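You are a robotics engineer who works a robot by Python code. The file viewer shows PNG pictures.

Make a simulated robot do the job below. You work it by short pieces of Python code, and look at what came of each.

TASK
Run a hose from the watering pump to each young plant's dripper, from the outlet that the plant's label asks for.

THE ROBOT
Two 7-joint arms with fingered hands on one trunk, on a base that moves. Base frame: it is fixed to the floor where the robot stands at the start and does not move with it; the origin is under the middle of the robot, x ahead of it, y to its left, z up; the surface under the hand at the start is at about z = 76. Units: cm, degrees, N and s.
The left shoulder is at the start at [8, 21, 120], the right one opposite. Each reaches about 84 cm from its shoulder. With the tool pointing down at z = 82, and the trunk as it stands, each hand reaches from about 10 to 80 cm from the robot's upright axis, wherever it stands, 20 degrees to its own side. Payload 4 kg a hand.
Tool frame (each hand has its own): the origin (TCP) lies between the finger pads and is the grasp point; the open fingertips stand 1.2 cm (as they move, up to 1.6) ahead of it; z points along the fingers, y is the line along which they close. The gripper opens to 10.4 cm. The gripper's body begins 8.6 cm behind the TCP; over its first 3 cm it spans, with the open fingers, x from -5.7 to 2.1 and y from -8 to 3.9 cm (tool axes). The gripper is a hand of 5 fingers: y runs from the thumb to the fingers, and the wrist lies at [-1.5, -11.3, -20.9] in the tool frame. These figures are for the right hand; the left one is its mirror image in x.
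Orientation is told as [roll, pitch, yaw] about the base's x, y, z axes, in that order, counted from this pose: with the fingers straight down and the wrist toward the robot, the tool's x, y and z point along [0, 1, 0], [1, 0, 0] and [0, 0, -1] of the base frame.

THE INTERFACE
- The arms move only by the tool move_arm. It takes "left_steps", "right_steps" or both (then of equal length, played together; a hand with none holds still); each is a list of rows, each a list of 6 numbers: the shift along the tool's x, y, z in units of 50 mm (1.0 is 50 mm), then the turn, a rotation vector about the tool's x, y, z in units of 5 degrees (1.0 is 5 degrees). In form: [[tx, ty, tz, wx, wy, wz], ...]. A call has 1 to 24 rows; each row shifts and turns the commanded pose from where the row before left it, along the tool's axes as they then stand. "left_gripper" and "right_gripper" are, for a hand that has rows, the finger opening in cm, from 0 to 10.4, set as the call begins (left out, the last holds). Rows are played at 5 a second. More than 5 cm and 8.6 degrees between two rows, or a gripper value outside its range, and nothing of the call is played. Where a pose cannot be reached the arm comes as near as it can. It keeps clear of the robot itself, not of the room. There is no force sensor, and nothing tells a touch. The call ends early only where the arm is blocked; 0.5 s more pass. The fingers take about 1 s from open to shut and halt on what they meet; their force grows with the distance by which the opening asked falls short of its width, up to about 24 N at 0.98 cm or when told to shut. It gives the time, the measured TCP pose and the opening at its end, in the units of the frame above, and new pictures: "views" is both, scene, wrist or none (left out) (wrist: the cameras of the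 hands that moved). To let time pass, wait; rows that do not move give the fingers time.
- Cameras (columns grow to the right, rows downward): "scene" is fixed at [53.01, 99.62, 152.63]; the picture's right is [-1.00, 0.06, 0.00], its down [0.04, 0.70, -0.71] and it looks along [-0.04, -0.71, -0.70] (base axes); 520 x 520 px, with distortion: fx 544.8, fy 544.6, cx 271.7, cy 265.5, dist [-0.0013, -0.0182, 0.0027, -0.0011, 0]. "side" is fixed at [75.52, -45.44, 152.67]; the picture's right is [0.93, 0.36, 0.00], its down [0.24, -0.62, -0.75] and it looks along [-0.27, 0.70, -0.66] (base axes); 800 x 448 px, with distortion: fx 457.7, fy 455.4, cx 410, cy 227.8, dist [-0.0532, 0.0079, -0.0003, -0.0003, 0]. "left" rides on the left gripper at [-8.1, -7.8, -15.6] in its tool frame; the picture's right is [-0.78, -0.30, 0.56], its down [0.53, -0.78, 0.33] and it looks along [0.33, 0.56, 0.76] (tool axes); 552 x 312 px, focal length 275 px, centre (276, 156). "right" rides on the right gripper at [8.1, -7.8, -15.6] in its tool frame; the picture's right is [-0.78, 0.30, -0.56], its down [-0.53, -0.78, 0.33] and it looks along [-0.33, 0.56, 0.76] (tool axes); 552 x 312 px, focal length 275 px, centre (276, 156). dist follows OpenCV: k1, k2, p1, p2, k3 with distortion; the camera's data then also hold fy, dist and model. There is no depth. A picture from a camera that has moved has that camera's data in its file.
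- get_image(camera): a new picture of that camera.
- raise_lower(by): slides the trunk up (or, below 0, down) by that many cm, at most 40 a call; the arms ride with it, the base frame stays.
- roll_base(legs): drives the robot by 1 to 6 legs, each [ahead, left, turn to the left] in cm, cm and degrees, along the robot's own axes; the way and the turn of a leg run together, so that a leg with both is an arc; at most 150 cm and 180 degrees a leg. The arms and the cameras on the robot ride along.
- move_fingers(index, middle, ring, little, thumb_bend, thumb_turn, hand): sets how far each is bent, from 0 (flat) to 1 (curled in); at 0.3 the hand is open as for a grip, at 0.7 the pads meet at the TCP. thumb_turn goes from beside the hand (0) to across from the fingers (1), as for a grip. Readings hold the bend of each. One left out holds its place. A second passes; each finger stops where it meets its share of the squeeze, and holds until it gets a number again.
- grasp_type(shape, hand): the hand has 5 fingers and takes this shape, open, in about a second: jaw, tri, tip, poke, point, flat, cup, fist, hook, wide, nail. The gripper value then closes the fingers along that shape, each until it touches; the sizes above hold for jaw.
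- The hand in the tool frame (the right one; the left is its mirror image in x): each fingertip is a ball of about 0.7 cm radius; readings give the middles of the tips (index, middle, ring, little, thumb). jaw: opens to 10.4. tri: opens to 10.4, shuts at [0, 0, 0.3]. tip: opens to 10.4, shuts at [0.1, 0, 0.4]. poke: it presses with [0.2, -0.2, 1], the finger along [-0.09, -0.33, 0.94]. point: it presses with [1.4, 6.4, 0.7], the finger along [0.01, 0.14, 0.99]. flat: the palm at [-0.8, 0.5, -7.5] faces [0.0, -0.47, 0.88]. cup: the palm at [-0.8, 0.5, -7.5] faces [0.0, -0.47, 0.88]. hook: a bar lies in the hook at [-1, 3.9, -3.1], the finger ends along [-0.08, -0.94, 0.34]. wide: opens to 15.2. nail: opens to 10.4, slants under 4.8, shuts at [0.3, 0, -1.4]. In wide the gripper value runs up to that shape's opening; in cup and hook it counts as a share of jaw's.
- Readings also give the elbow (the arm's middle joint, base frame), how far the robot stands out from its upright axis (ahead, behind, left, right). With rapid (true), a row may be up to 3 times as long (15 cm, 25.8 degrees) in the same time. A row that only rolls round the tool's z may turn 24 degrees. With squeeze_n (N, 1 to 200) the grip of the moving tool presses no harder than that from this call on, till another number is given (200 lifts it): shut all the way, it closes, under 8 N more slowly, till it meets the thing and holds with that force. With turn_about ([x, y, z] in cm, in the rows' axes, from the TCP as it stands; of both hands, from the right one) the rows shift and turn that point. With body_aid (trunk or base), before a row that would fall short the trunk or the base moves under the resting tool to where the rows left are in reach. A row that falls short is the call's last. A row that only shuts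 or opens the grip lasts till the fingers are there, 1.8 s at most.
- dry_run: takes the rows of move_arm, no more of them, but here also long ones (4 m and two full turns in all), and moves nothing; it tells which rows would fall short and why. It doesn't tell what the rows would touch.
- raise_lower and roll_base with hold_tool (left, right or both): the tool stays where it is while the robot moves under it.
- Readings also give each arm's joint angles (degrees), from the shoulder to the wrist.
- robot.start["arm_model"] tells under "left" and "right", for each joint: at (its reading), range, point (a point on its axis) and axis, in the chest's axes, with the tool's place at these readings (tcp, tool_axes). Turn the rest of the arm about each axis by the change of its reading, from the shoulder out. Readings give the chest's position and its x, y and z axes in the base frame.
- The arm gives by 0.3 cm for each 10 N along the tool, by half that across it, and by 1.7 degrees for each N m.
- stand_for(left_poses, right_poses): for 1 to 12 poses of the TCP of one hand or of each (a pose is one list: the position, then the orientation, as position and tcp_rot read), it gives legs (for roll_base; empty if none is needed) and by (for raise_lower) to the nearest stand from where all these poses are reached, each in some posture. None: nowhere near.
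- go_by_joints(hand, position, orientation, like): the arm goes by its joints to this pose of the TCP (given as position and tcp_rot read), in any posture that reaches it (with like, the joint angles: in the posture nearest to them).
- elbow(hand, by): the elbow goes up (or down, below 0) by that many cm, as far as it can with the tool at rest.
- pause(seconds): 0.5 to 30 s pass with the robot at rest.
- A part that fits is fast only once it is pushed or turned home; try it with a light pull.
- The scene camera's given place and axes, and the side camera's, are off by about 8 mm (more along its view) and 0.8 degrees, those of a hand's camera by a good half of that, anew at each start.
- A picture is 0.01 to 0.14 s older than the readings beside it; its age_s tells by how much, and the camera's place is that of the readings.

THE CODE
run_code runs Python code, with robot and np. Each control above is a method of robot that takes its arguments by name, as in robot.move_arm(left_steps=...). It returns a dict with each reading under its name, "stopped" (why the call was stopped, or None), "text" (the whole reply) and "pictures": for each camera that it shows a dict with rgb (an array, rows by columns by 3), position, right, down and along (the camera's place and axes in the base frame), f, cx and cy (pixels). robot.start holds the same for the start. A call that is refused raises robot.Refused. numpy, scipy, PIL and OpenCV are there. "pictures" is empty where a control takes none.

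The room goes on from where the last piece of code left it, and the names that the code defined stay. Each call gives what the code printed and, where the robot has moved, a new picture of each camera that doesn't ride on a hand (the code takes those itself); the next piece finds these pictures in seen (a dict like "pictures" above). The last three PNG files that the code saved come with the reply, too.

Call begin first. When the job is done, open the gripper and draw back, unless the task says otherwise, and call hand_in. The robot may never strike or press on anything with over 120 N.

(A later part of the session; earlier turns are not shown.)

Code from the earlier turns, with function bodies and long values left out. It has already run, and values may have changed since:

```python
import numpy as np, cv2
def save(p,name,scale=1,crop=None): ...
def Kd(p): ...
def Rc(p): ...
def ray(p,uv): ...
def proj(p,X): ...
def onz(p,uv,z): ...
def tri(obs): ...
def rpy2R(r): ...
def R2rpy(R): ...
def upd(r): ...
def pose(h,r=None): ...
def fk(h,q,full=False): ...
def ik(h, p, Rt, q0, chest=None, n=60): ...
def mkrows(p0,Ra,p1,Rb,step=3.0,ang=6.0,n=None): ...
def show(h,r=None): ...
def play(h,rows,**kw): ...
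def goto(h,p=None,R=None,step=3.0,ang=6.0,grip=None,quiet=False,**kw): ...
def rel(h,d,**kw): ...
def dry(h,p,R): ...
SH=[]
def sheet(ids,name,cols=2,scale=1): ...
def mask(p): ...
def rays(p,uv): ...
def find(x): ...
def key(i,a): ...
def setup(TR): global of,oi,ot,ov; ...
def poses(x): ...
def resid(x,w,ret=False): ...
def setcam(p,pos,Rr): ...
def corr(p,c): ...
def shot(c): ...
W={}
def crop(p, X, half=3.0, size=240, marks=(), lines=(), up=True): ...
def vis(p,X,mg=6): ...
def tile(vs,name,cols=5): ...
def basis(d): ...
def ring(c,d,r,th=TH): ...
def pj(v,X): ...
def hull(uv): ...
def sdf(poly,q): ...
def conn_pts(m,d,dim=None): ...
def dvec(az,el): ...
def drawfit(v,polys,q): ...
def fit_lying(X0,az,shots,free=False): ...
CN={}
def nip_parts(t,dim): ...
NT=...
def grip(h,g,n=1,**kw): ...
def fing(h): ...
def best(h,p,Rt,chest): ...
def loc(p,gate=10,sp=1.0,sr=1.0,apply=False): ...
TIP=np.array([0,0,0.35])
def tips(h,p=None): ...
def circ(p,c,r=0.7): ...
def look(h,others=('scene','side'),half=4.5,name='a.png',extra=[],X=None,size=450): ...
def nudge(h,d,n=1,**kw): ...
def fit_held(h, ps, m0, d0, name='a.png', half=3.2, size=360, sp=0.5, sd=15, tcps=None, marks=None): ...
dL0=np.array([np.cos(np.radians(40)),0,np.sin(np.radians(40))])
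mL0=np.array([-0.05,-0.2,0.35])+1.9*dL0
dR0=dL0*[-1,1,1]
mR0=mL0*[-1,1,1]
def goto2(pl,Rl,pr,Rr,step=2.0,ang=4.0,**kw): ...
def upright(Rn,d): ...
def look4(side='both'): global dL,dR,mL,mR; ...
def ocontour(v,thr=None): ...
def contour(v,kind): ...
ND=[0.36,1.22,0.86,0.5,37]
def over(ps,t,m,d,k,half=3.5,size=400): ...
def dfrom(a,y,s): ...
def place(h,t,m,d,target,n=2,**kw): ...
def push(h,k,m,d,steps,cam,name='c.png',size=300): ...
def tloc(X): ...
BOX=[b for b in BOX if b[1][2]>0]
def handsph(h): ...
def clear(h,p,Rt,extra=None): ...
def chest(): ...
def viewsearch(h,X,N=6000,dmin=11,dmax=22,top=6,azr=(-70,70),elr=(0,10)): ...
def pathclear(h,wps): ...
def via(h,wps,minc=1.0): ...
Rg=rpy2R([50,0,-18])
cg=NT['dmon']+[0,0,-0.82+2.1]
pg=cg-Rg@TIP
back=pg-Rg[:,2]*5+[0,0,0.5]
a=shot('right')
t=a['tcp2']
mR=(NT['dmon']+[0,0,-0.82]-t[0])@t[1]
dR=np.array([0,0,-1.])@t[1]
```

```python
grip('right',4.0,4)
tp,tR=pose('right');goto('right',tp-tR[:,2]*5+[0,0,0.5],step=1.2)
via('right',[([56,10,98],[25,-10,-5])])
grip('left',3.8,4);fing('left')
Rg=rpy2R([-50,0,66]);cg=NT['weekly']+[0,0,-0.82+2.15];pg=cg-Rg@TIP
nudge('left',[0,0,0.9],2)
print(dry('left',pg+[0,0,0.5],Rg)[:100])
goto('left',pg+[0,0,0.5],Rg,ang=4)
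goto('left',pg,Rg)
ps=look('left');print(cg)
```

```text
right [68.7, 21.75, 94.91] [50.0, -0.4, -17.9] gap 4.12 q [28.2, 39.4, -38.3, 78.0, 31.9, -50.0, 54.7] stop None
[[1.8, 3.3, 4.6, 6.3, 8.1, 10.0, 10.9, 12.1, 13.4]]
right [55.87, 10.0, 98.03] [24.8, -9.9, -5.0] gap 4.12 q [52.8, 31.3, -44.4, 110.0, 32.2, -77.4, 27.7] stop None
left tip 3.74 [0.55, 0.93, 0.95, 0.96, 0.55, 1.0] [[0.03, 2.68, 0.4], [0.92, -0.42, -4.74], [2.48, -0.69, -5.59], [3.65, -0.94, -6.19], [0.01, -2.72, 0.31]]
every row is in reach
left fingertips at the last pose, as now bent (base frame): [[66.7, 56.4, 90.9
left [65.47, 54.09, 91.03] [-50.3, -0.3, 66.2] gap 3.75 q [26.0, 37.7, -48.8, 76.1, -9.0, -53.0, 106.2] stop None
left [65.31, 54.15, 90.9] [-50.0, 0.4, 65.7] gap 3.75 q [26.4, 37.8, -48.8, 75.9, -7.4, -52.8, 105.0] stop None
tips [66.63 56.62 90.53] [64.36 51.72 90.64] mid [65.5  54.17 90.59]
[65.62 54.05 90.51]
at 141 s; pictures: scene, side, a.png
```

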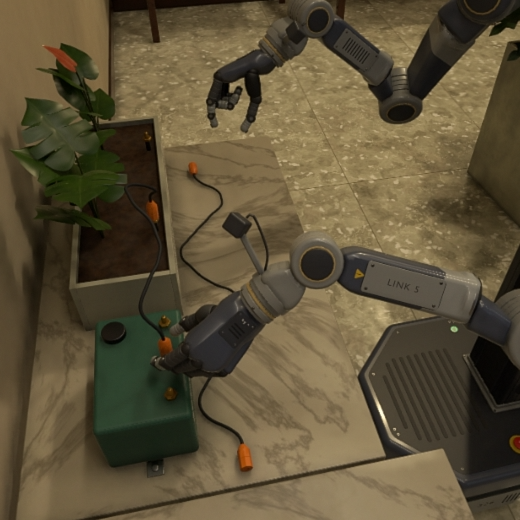

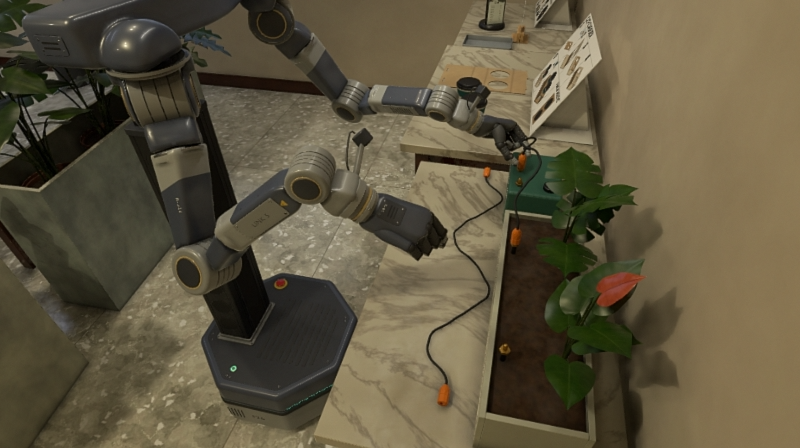

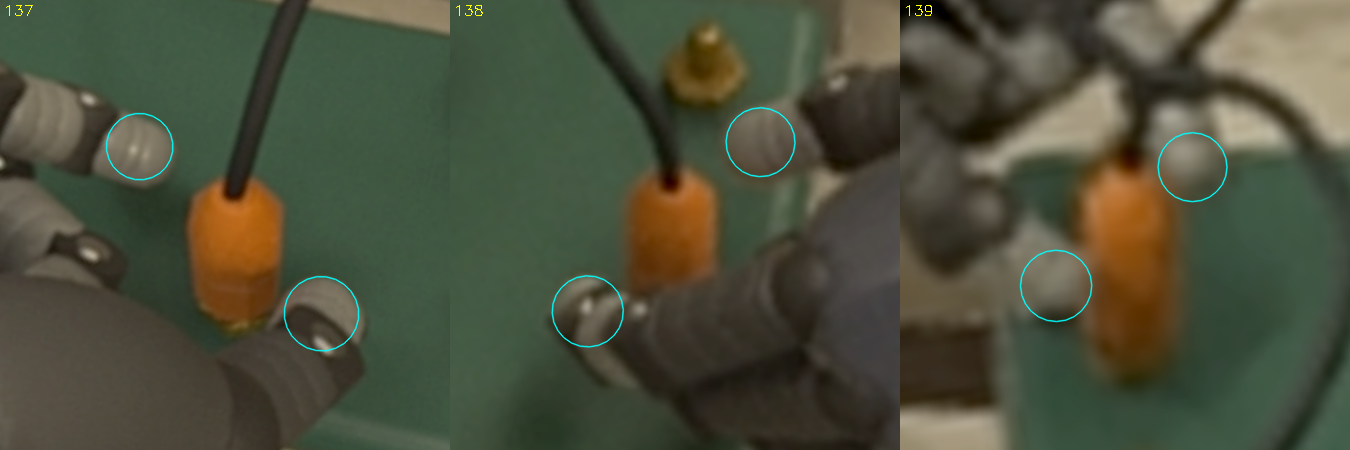

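```python
nudge('left',[0.12,-0.08,0.0],1,left_gripper=2.8)
grip('left',0,1,squeeze_n=6);grip('left',0,3,squeeze_n=200);fing('left')
a=shot('left');t=a['tcp2'];mL=(NT['weekly']+[0,0,-0.82]-t[0])@t[1];dL=np.array([0,0,-1.])@t[1];print(mL,dL)
push('left','weekly',mL,dL,[0.5,0.4,0.3,0.3],'scene',size=340)
```

```text
left tip 1.26 [0.65, 1.0, 1.0, 1.0, 0.65, 1.0] [[-0.09, 1.27, 0.44], [0.81, -0.12, -5.82], [2.51, -0.37, -6.49], [3.66, -0.57, -7.08], [0.06, -1.37, 0.32]]
[ 1.7  -0.03  1.83] [0.76 0.01 0.64]
weekly mouth-tip [-0.05 -0.02 -0.87] d [ 0.01  0.   -1.  ]
   gap 1.26 [-0.09, 1.27, 0.44] [-0.11, -1.48, 0.23] [-50.23   0.24  65.57]
weekly mouth-tip [ 0.08  0.18 -0.92] d [ 0.01  0.   -1.  ]
   gap 1.27 [-0.09, 1.27, 0.44] [-0.2, -1.35, 0.29] [-50.58   0.1   65.43]
weekly mouth-tip [ 0.07  0.07 -1.32] d [ 0.01  0.   -1.  ]
   gap 1.26 [-0.09, 1.27, 0.44] [-0.2, -1.35, 0.29] [-50.55   0.03  65.49]
weekly mouth-tip [-0.01  0.07 -1.32] d [ 0.02  0.   -1.  ]
   gap 1.25 [-0.09, 1.27, 0.44] [-0.2, -1.35, 0.29] [-50.68  -0.11  65.55]
at 148 s; pictures: scene, side, c.png
```

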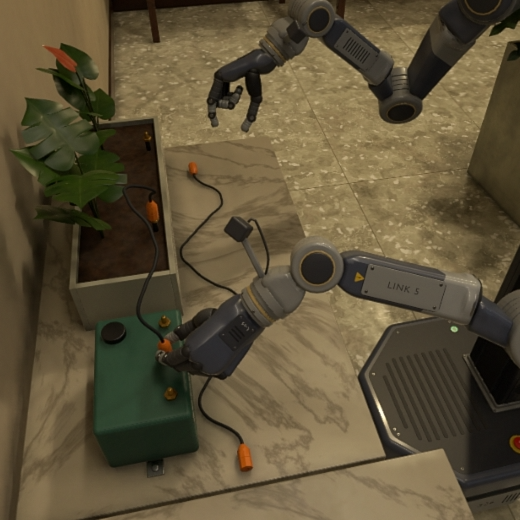

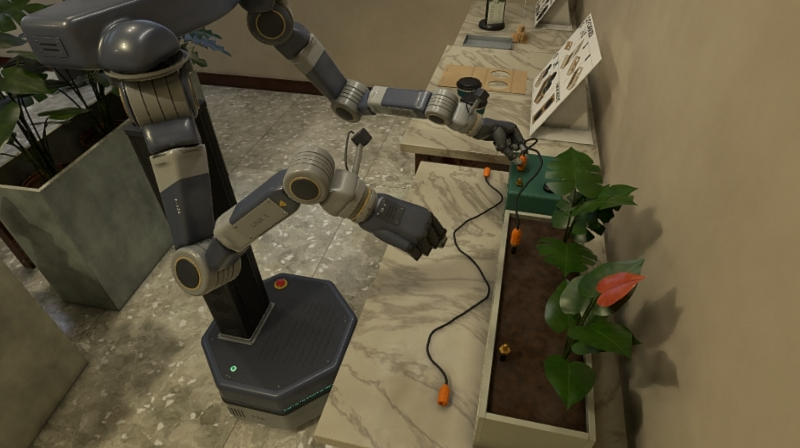

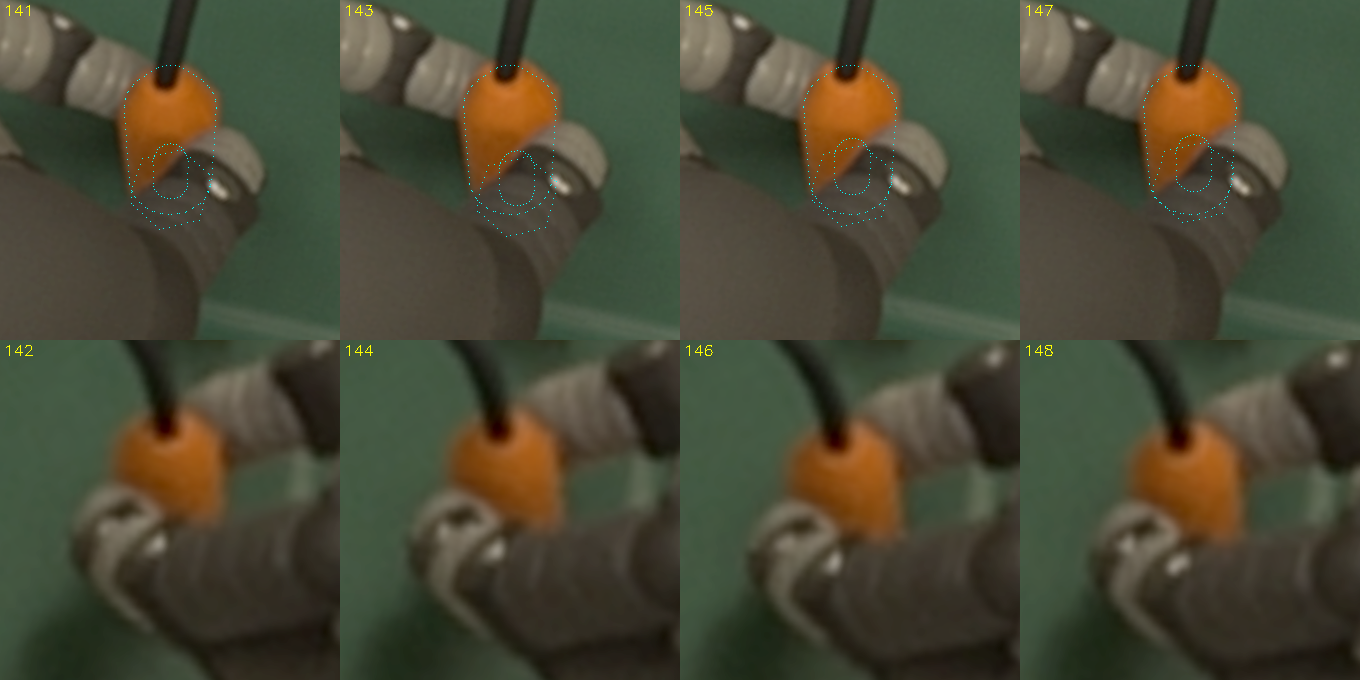

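```python
push('left','weekly',mL,dL,[0.25,-1.25,-0.45,0.45],'scene',size=340)
grip('left',4.0,4)
tp,tR=pose('left');goto('left',tp-tR[:,2]*5+[0,0,0.5],step=1.2)
BOX.append(([-1.5,27.5,87],[1.5,30.5,98]))
V=viewsearch('left',NT['weekly']-[0,0,0.5],N=20000,dmax=24,elr=(0,7),top=8)
```

```text
weekly mouth-tip [ 0.14  0.06 -1.39] d [ 0.02  0.   -1.  ]
   gap 1.26 [-0.09, 1.27, 0.44] [-0.2, -1.35, 0.29] [-50.81  -0.17  65.63]
weekly mouth-tip [ 0.12 -0.03 -1.2 ] d [ 0.  0. -1.]
   gap 1.21 [-0.09, 1.27, 0.44] [-0.03, -1.36, 0.28] [-49.92   0.27  65.58]
weekly mouth-tip [ 0.01 -0.17 -1.2 ] d [-0. -0. -1.]
   gap 1.22 [-0.09, 1.27, 0.44] [0.08, -1.38, 0.27] [-49.77   0.6   65.65]
weekly mouth-tip [-0.01 -0.22 -1.26] d [ 0. -0. -1.]
   gap 1.22 [-0.08, 1.14, 0.36] [0.08, -1.38, 0.27] [-49.96   0.5   65.52]
left [62.11, 55.77, 93.88] [-50.0, 0.3, 65.6] gap 4.2 q [33.2, 35.7, -50.0, 86.9, -3.6, -58.8, 99.0] stop None
[57.05 64.11 93.13] [ 47.53 -51.31  33.99] [  2.3  11.1 236.4   6.3] (469, 56) mg 25 el [21.23 51.86 96.22]
[57.5  63.55 86.34] [  2.09 -53.46  66.16] [  2.8  12.2 234.4   2.8] (427, 64) mg 29 el [19.23 51.78 94.84]
[57.17 62.1  86.05] [ 14.32 -48.58  54.89] [  2.4  13.7 236.4   1.3] (385, 48) mg 29 el [19.23 52.11 94.91]
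[54.2  60.48 92.12] [ 43.21 -54.74  47.21] [  2.5  13.3 245.6   1.8] (458, 48) mg 16 el [21.87 45.48 96.16]
[54.49 62.96 89.26] [ 12.72 -59.14  64.53] [  4.1  12.9 234.    3.6] (497, 54) mg 23 el [18.6  48.8  94.03]
[56.11 63.27 91.12] [ 34.94 -55.85  34.95] [  3.9  14.3 226.6   2.3] (459, 51) mg 31 el [17.02 53.51 93.99]
[58.52 65.26 87.45] [ -0.37 -56.31  53.27] [  2.9  13.8 215.    4.3] (470, 70) mg 44 el [14.66 56.28 93.76]
[57.69 63.26 90.31] [ 20.08 -57.08  47.32] [  3.   13.3 232.1   6.8] (449, 98) mg 31 el [18.37 53.18 94.64]
at 155 s; pictures: scene, side, c.png
```

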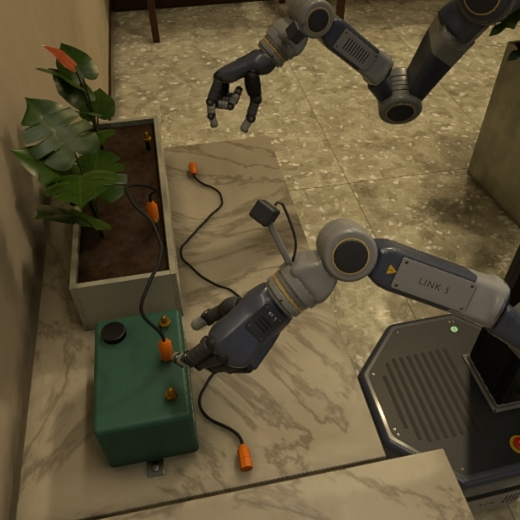

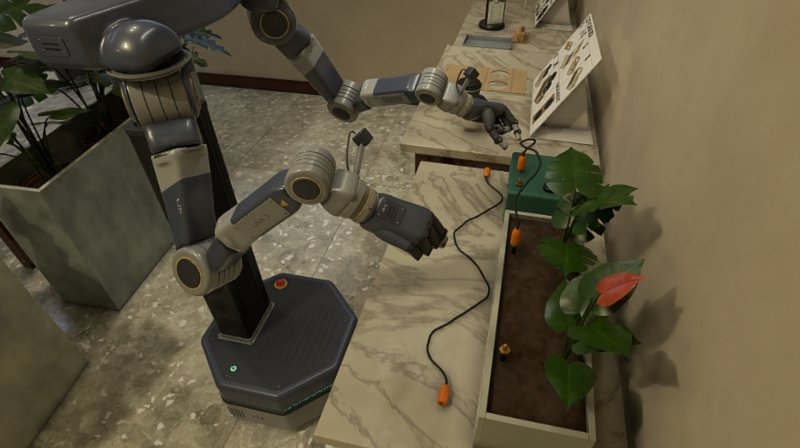

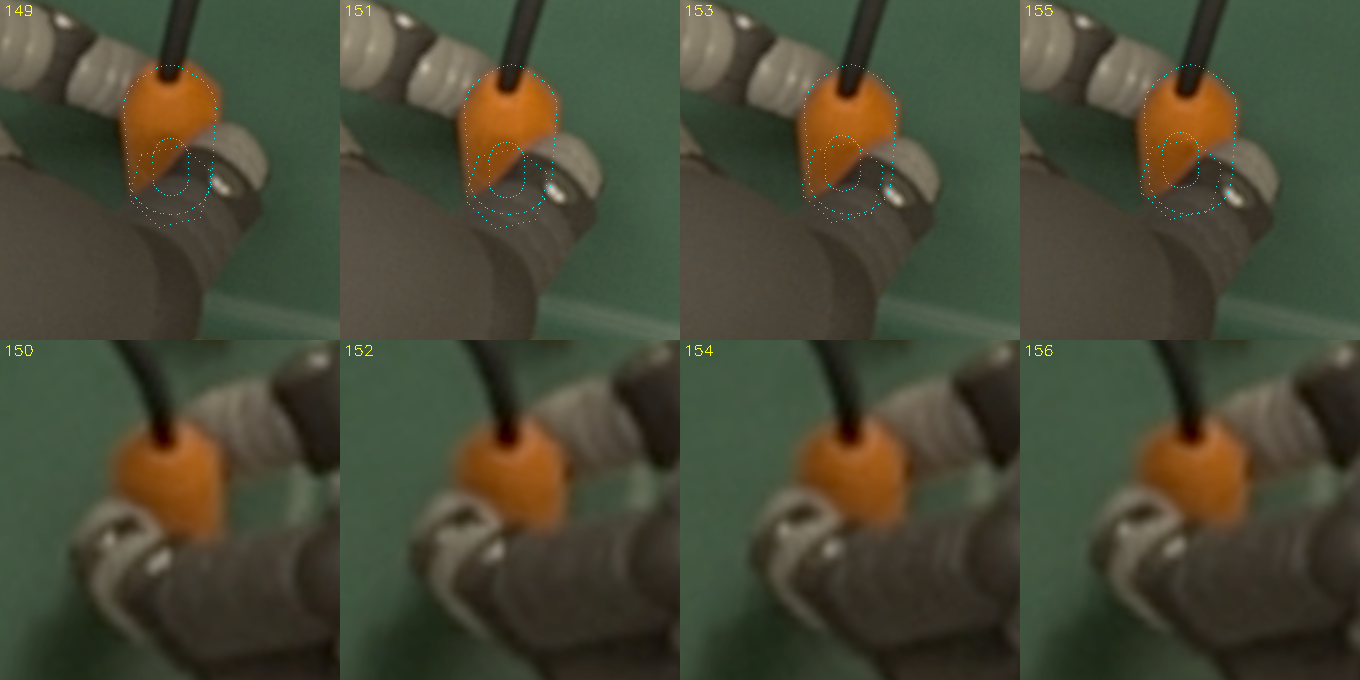

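```python
print('pump corner',tloc(onz(SH[0],(198.5,449),76)),'planter foot',tloc(onz(SH[0],(183,313),76)))
def pick_pose(h,x_,z=76.93,lean=-4,dist=2.0):
    g=x_[:3]-dist*dvec(*x_[3:5]);g[2]=z
    yaw=x_[3]-90 if h=='left' else x_[3]+90
    Rt=rpy2R([40 if h=='left' else -40,lean,yaw]);return g,g-Rt@TIP,Rt
gA,pA,RA=pick_pose('left',CN['longA']);gB,pB,RB=pick_pose('right',CN['longB']);print(gA,gB,tloc([gA,gB]))
via('left',[([53,60,95],[-20,0,35]),([52,62,92],[40,-4,9]),(pA+[-1,0,6],RA)],minc=0.3)
via('right',[([58,-3,95],[-10,-4,9]),([60,-5,91],RB),(pB+[-1,0,6],RB)],minc=0.3)
a=shot('left');b=shot('right');loc(a,sp=0.08,sr=0.12,apply=True);loc(b,sp=0.08,sr=0.12,apply=True);sheet([a['id'],b['id']],'a.png',1,1.7)
```

```text
pump corner [[-2.49 37.89 76.  ]] planter foot [[-2.61 11.93 76.  ]]
[55.35 64.24 76.93] [65.43 -4.89 76.93] [[ -8.86  40.54  76.93]
 [ -8.85 -29.32  76.93]]
[[-0.8, -0.2, 0.7, 1.6, 2.6, 3.4, 4.2, 5.0, 5.8], [5.8, 5.6, 5.5, 5.3, 5.1, 4.8, 4.7, 4.7, 4.7], [4.7, 4.4, 4.1, 3.8, 3.2, 2.9, 2.6, 2.1, 1.5]]
NOT CLEAR
[[13.3, 12.7, 12.1, 11.4, 10.7, 10.1, 9.7, 9.4, 9.4], [9.4, 9.1, 8.9, 8.7, 8.4, 8.0, 7.7, 7.4, 7.2], [7.2, 6.6, 6.1, 5.3, 4.4, 3.6, 2.9, 2.3, 1.8]]
right [57.83, -3.09, 95.06] [-10.1, -4.0, 8.8] gap 4.12 q [60.1, 44.3, -52.3, 99.7, 27.4, -82.6, 2.1] stop None
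right [59.95, -4.99, 91.05] [-39.9, -4.0, 10.4] gap 4.12 q [57.8, 40.1, -69.3, 95.7, -6.4, -75.3, 4.8] stop None
right [64.47, -4.85, 83.03] [-39.9, -3.9, 10.3] gap 4.12 q [50.8, 39.7, -69.5, 76.6, -11.1, -61.3, 13.4] stop None
loc 157 n 0 / 6 cam d [-0.03  0.06 -0.01  0.07  0.04  0.03] tcp [62.   55.92 93.93] [-49.91   0.27  65.68] tcp-read [-0.13  0.17  0.03]
loc 158 n 8 / 20 cam d [ 0.06  0.1  -0.04  0.1  -0.04  0.04] tcp [64.59 -4.7  83.  ] [-39.83  -3.95  10.28] tcp-read [ 0.12  0.15 -0.03]
at 161 s; pictures: scene, side, a.png
```

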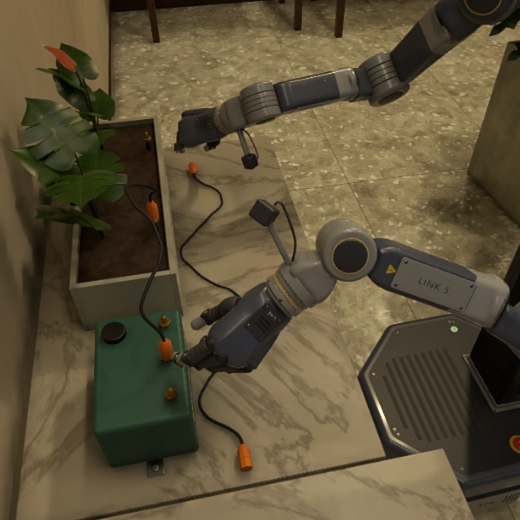

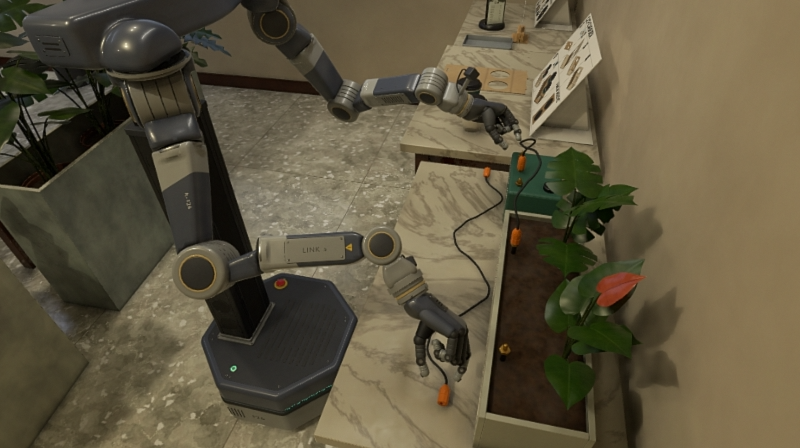

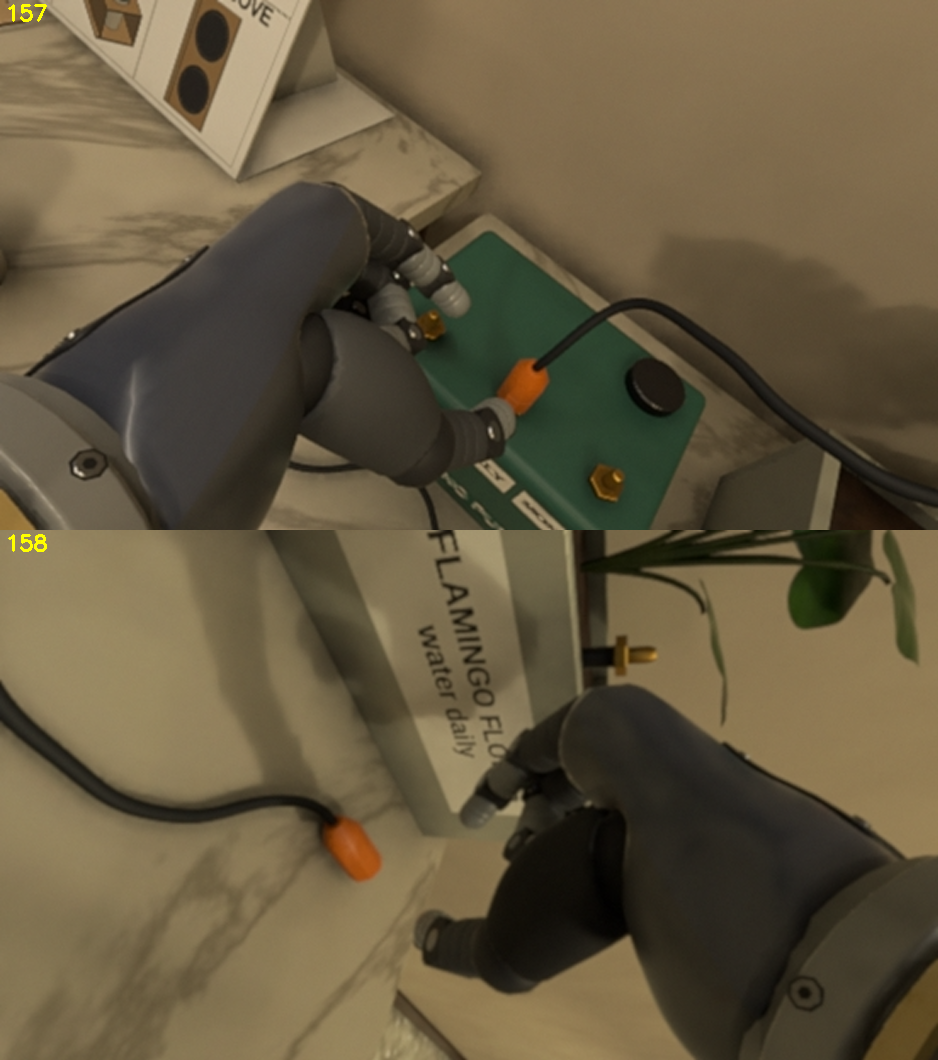

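```python
rel('left',[-3,1,1])
via('left',[([53,60,95],[-20,0,35]),([52,62,92],[40,-4,9]),(pA+[-1,0,6],RA)],minc=0.3)
a=shot('left');loc(a,sp=0.08,sr=0.12,apply=True);save(a,'a.png',2)
tile([crop(a,NT['weekly']+[0,0,0.3],3.2,500)],'b.png',1)
xa,v1=fit_lying(W['longA'],98,[SH[i] for i in [0,6,13,12]]+[a]);xb,v2=fit_lying(W['longB'],-81,[SH[i] for i in [1,14,15,35,158]]);print(xa,xb);tile(v1+v2,'c.png',5)
```

```text
left [59.14, 56.61, 95.07] [-49.9, 0.4, 65.7] gap 4.2 q [38.1, 31.5, -50.1, 94.5, -2.7, -61.5, 94.3] stop None
[[1.7, 2.2, 2.8, 3.4, 4.0, 4.5, 5.0, 5.4, 5.8], [5.8, 5.6, 5.5, 5.3, 5.1, 4.8, 4.7, 4.7, 4.7], [4.7, 4.4, 4.1, 3.8, 3.2, 2.9, 2.6, 2.1, 1.5]]
left [52.72, 60.22, 94.89] [-19.9, 0.0, 35.2] gap 4.2 q [50.6, 47.7, -56.3, 94.5, 30.3, -78.1, 49.5] stop None
left [52.38, 61.87, 92.04] [40.1, -4.5, 9.2] gap 4.2 q [39.5, 59.9, -84.5, 89.7, 4.2, -89.2, 33.1] stop None
left [53.91, 64.08, 83.34] [39.8, -3.6, 8.3] gap 4.2 q [39.8, 54.0, -89.5, 76.7, -1.2, -75.0, 37.5] stop None
loc 159 n 16 / 18 cam d [-0.01  0.09 -0.05 -0.06  0.04  0.09] tcp [53.88 64.11 83.22] [39.8  -3.69  8.39] tcp-read [-0.03  0.03 -0.12]
[55.1  66.25 77.05 98.29 -0.18] [ 65.79  -6.87  76.88 -81.37  -0.95]
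at 168 s; pictures: scene, side, a.png, b.png, c.png
```

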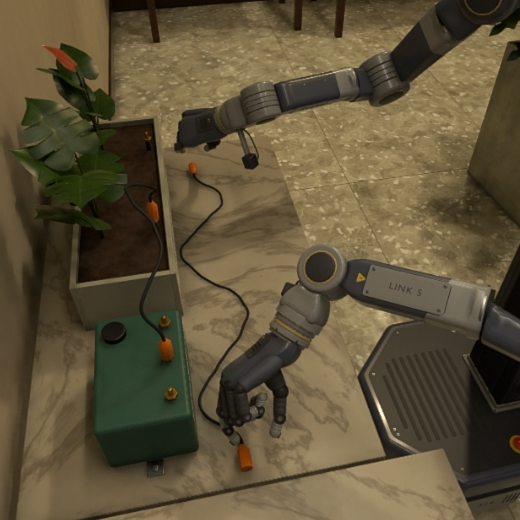

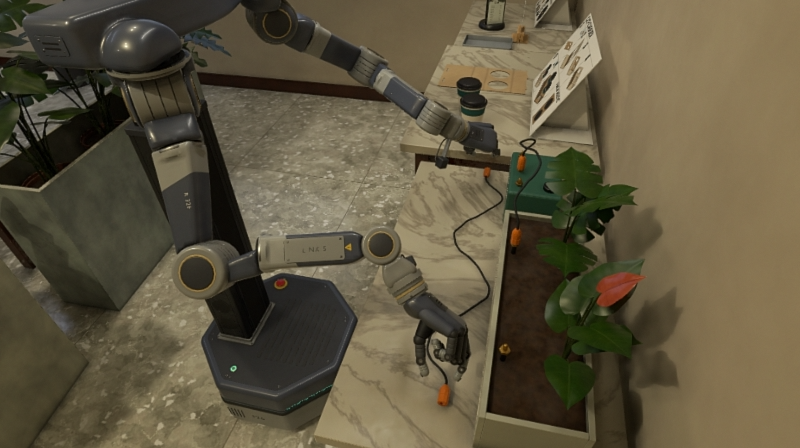

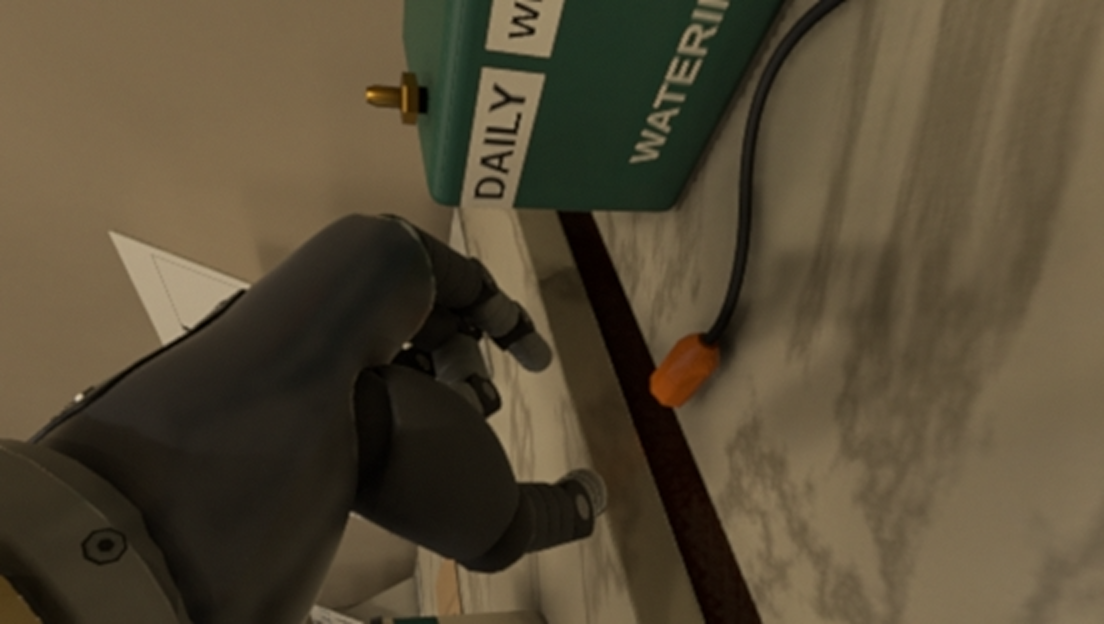

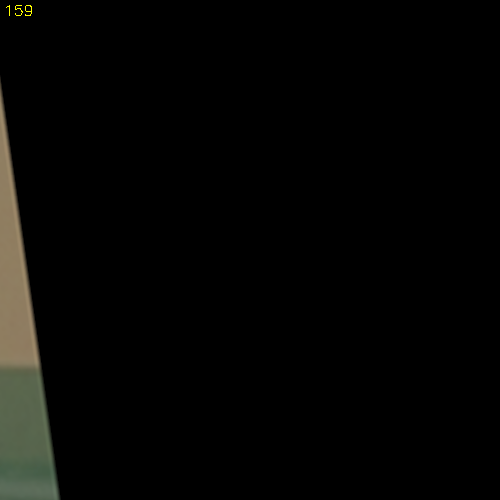

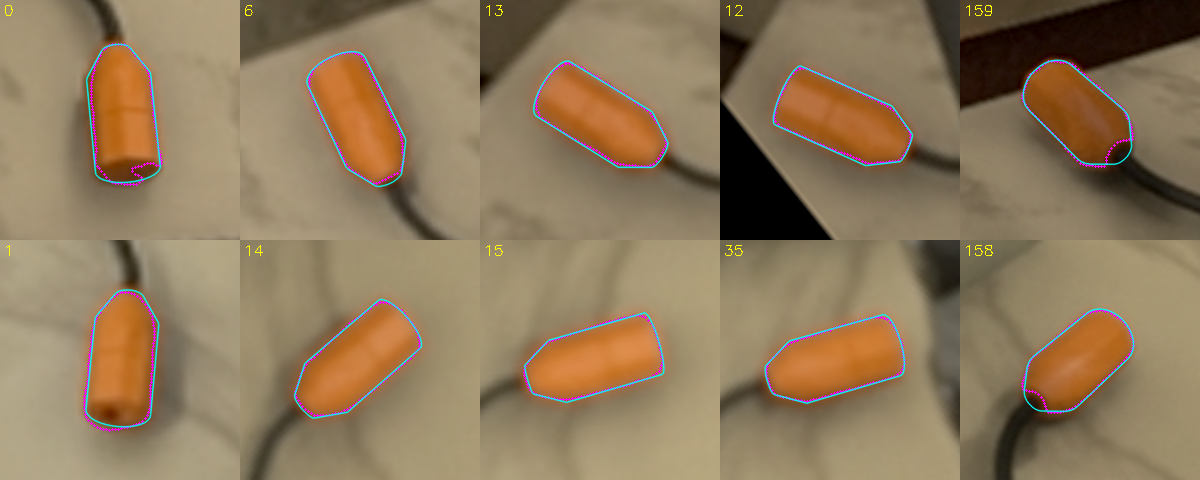

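```python
def nipover(p,k,size=300):
    v=crop(p,NT[k]-[0,0,0.8],2.0,size)
    for p_ in [hull(pj(v,a)) for a in nip_parts(NT[k],ND)]: cv2.polylines(v['im'],[np.round(p_*8).astype(np.int32)],True,(0,255,255),1,cv2.LINE_AA,3)
    return v
tile([nipover(SH[i],'daily') for i in (159,157,62,32)]+[nipover(SH[i],'dfla') for i in (158,63,35,0)],'c.png',4)
gA,pA,RA=pick_pose('left',xa,z=76.97,dist=1.95);gB,pB,RB=pick_pose('right',xb,z=76.93,dist=1.95)
goto2(pA+[0,0,1.3],RA,pB+[0,0,1.3],RB,step=1.3,left_gripper=3.3,right_gripper=3.3)
psa=look('left',others=('scene',));psb=look('right',others=('side',),name='b.png');print(gA,gB)
```

```text
left [55.5, 64.1, 78.43] [40.1, -4.0, 8.1] gap 3.19 q [34.8, 51.7, -90.5, 65.3, -4.1, -67.7, 42.6] stop None
right [65.42, -4.74, 78.55] [-40.4, -3.9, 8.6] gap 3.2 q [46.1, 39.4, -70.1, 66.6, -15.6, -56.6, 21.5] stop None
tips [57.69 64.71 78.2 ] [53.09 64.01 77.94] mid [55.39 64.36 78.07]
tips [67.87 -4.49 78.45] [63.06 -5.23 78.08] mid [65.47 -4.86 78.26]
[55.38 64.32 76.97] [65.49 -4.94 76.93]
at 170 s; pictures: scene, side, c.png, a.png, b.png
```

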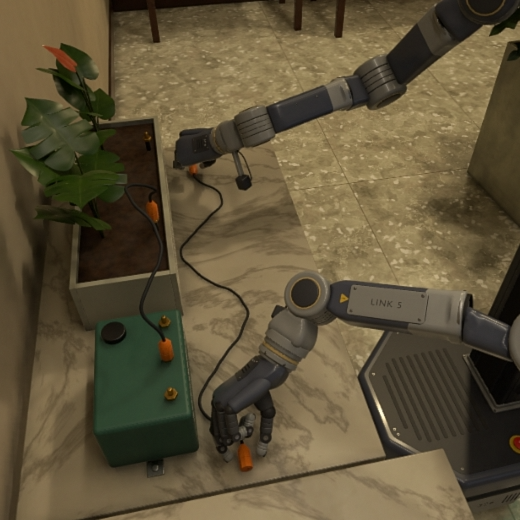

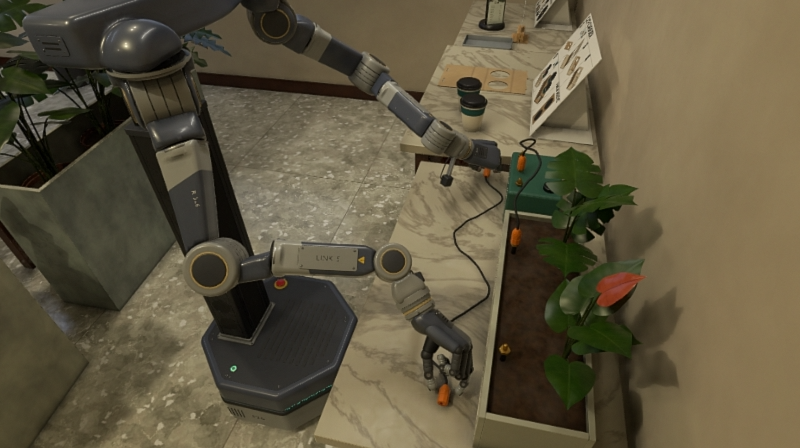

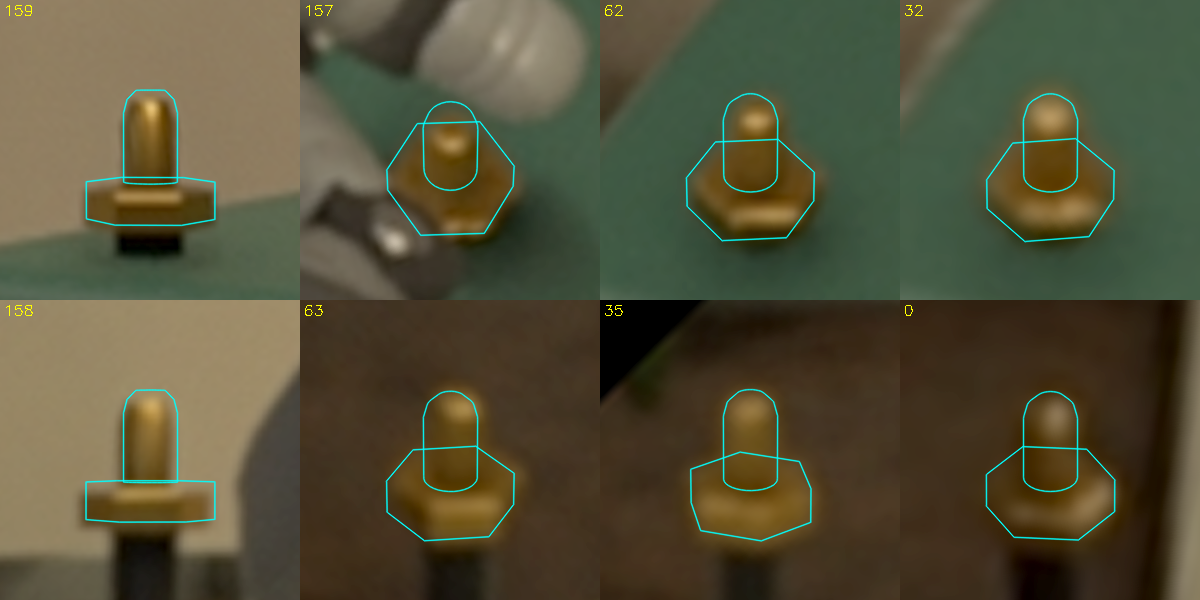

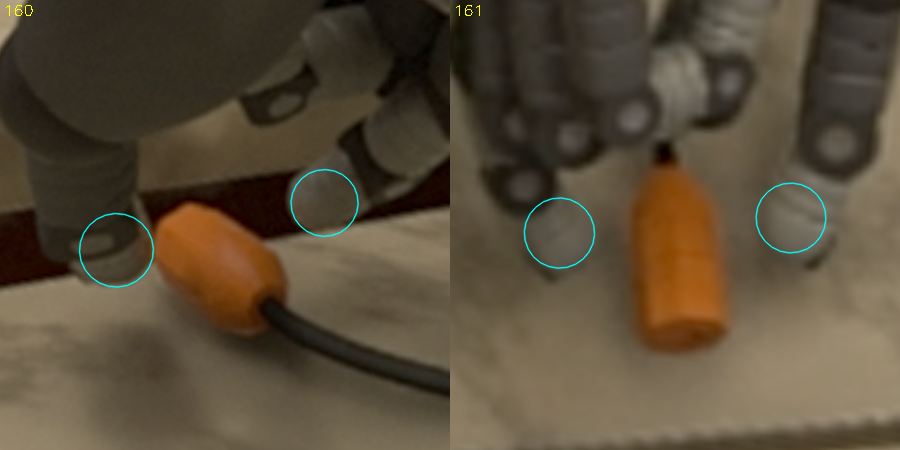

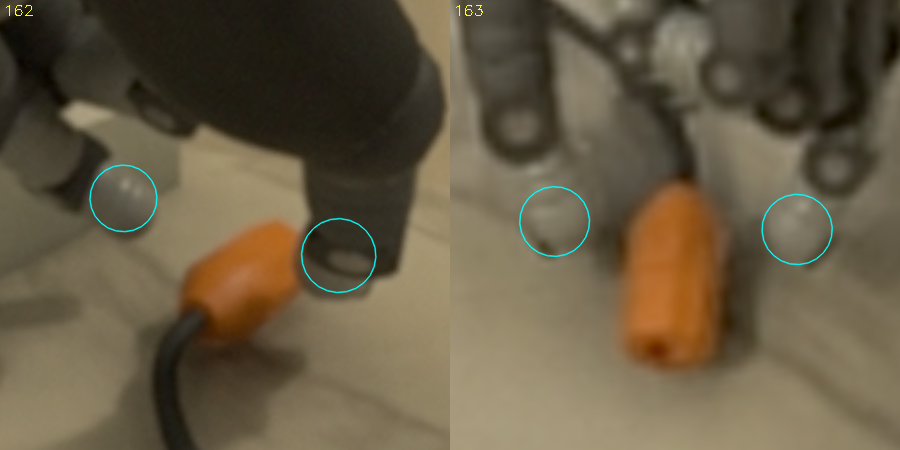

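```python
def nudge2(dl,dr,n=1,**kw):
    A=[np.r_[pose('left')[1].T@np.array(dl,float)/5/n,0,0,0].tolist()]*n;B=[np.r_[pose('right')[1].T@np.array(dr,float)/5/n,0,0,0].tolist()]*n
    return upd(robot.move_arm(left_steps=A,right_steps=B,**kw))
nudge2([0.05,-0.03,-1.1],[0,-0.05,-1.28],3,left_gripper=2.7,right_gripper=2.7)
print(tips('left',shot('left'))[[0,4]],tips('right',shot('right'))[[0,4]])
for h in ['left','right']:
    grip(h,0,1,squeeze_n=5);grip(h,0,3,squeeze_n=18);fing(h)
nudge2([-0.7,-1,3],[-1.0,1,3],4);fing('left');fing('right')
psa=[shot('left'),shot('scene')];psb=[shot('right'),shot('side')]
mL,dL=fit_held('left',psa,mL0,dL0,'a.png');mR,dR=fit_held('right',psb,mR0,dR0,'b.png')
```

```text
[[57.55 64.61 77.19]
 [53.43 64.02 77.01]] [[67.44 -4.53 77.02]
 [63.45 -5.15 76.94]]
left tip 1.45 [0.64, 1.0, 1.0, 1.0, 0.64, 1.0] [[0.03, 1.4, 0.4], [0.88, -0.3, -5.74], [2.53, -0.45, -6.53], [3.7, -0.65, -7.01], [0.05, -1.47, 0.26]]
right tip 1.33 [0.65, 1.0, 1.0, 1.0, 0.65, 1.0] [[0.14, 1.31, 0.44], [-0.8, -0.34, -5.64], [-2.54, -0.5, -6.55], [-3.69, -0.48, -7.06], [-0.13, -1.51, 0.3]]
left tip 1.45 [0.64, 1.0, 1.0, 1.0, 0.64, 1.0] [[0.03, 1.4, 0.4], [0.88, -0.3, -5.74], [2.53, -0.45, -6.53], [3.7, -0.65, -7.01], [0.05, -1.47, 0.26]]
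right tip 1.32 [0.65, 1.0, 1.0, 1.0, 0.65, 1.0] [[0.14, 1.31, 0.44], [-0.85, -0.25, -5.85], [-2.54, -0.5, -6.55], [-3.69, -0.48, -7.06], [-0.04, -1.66, 0.29]]
tool m [ 1.59 -0.06  1.42] d [ 0.83 -0.01  0.56] ang in xz 33.9 y -0.7 | world m [54.51 65.18 80.18] d [-0.16  0.98  0.11]
tool m [-1.51  0.03  1.86] d [-0.79  0.04  0.62] ang in xz 38.2 y 2.6 | world m [64.83 -5.86 79.88] d [ 0.19 -0.98  0.04]
at 177 s; pictures: scene, side, a.png, b.png
```

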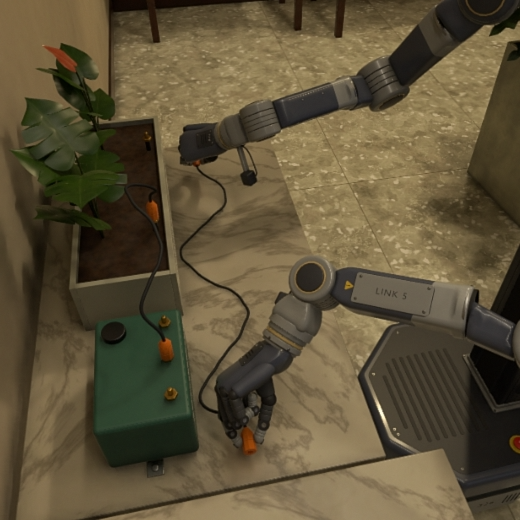

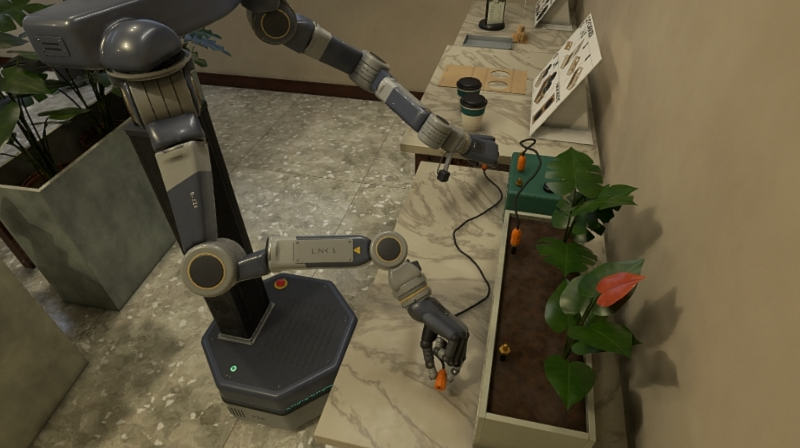

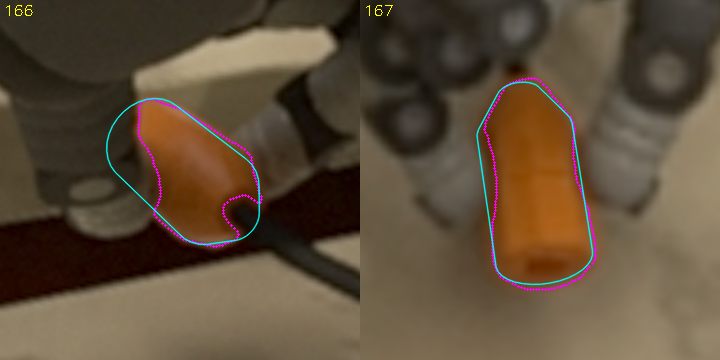

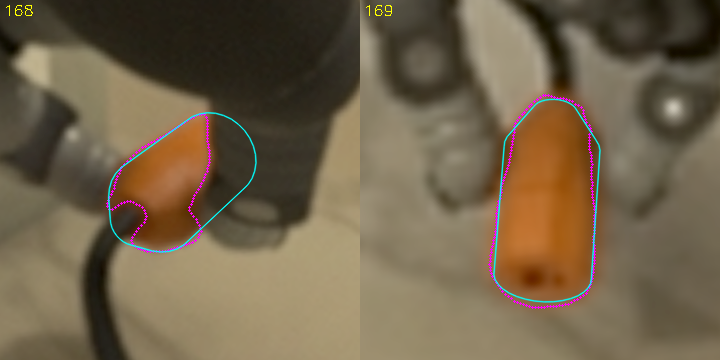

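```python
goto2([52,60,86],[10,-2,12],[61,0,86],[-10,-2,5])
RL=upright(rpy2R([-54,0,38]),dL);RR_=upright(rpy2R([52,0,-15]),dR)
goto2([54,56,94],RL,[63,2,94.5],RR_)
fing('left');fing('right')
ps=look4()
mL,dL=fit_held('left',[ps[0],ps[2],ps[3]],mL,dL,'a.png');mR,dR=fit_held('right',[ps[1],ps[2],ps[3]],mR,dR,'b.png')
sheet([ps[0]['id'],ps[1]['id']],'c.png',1,1.6)
```

```text
left [51.84, 60.01, 85.9] [9.8, -2.1, 11.9] gap 1.34 q [51.0, 51.5, -79.0, 89.1, 21.1, -70.3, 34.2] stop None
right [60.83, 0.11, 85.86] [-10.1, -2.2, 4.9] gap 1.44 q [54.2, 39.4, -58.8, 87.2, 17.1, -70.3, 10.6] stop None
left [53.9, 55.99, 94.09] [-55.9, -0.6, 38.3] gap 1.36 q [64.7, 29.1, -61.5, 95.4, 46.5, -47.0, 46.3] stop None
right [62.95, 1.83, 94.53] [52.0, 2.6, -14.7] gap 1.34 q [55.6, 36.5, -33.2, 79.0, 61.2, -66.2, 21.0] stop None
left tip 1.36 [0.64, 1.0, 1.0, 1.0, 0.64, 1.0] [[-0.15, 1.28, 0.39], [0.82, -0.27, -5.95], [2.53, -0.45, -6.53], [3.68, -0.54, -7.08], [-0.02, -1.61, 0.23]]
right tip 1.34 [0.65, 1.0, 1.0, 1.0, 0.65, 1.0] [[0.14, 1.31, 0.44], [-0.86, -0.32, -5.93], [-2.54, -0.5, -6.55], [-3.69, -0.48, -7.06], [0.01, -1.65, 0.29]]
loc 170 n 32 / 35 cam d [ 0.08 -0.06  0.02  0.01 -0.12 -0.08] tcp [54.05 55.91 94.14] [-55.88  -0.67  38.25] tcp-read [ 0.15 -0.08  0.05]
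loc 171 n 10 / 16 cam d [ 0.01 -0.04  0.01 -0.03  0.01  0.02] tcp [63.05  1.8  94.46] [ 52.06   2.63 -14.7 ] tcp-read [ 0.1  -0.03 -0.07]
tool m [ 1.58 -0.15  1.12] d [ 0.89 -0.    0.45] ang in xz 26.8 y -0.3 | world m [53.98 55.79 92.2 ] d [-0.07  0.1  -0.99]
tool m [-1.77  0.1   1.62] d [-0.89  0.05  0.46] ang in xz 27.1 y 2.7 | world m [63.09  1.99 92.07] d [-0.05 -0.18 -0.98]
at 185 s; pictures: scene, side, a.png, b.png, c.png
```

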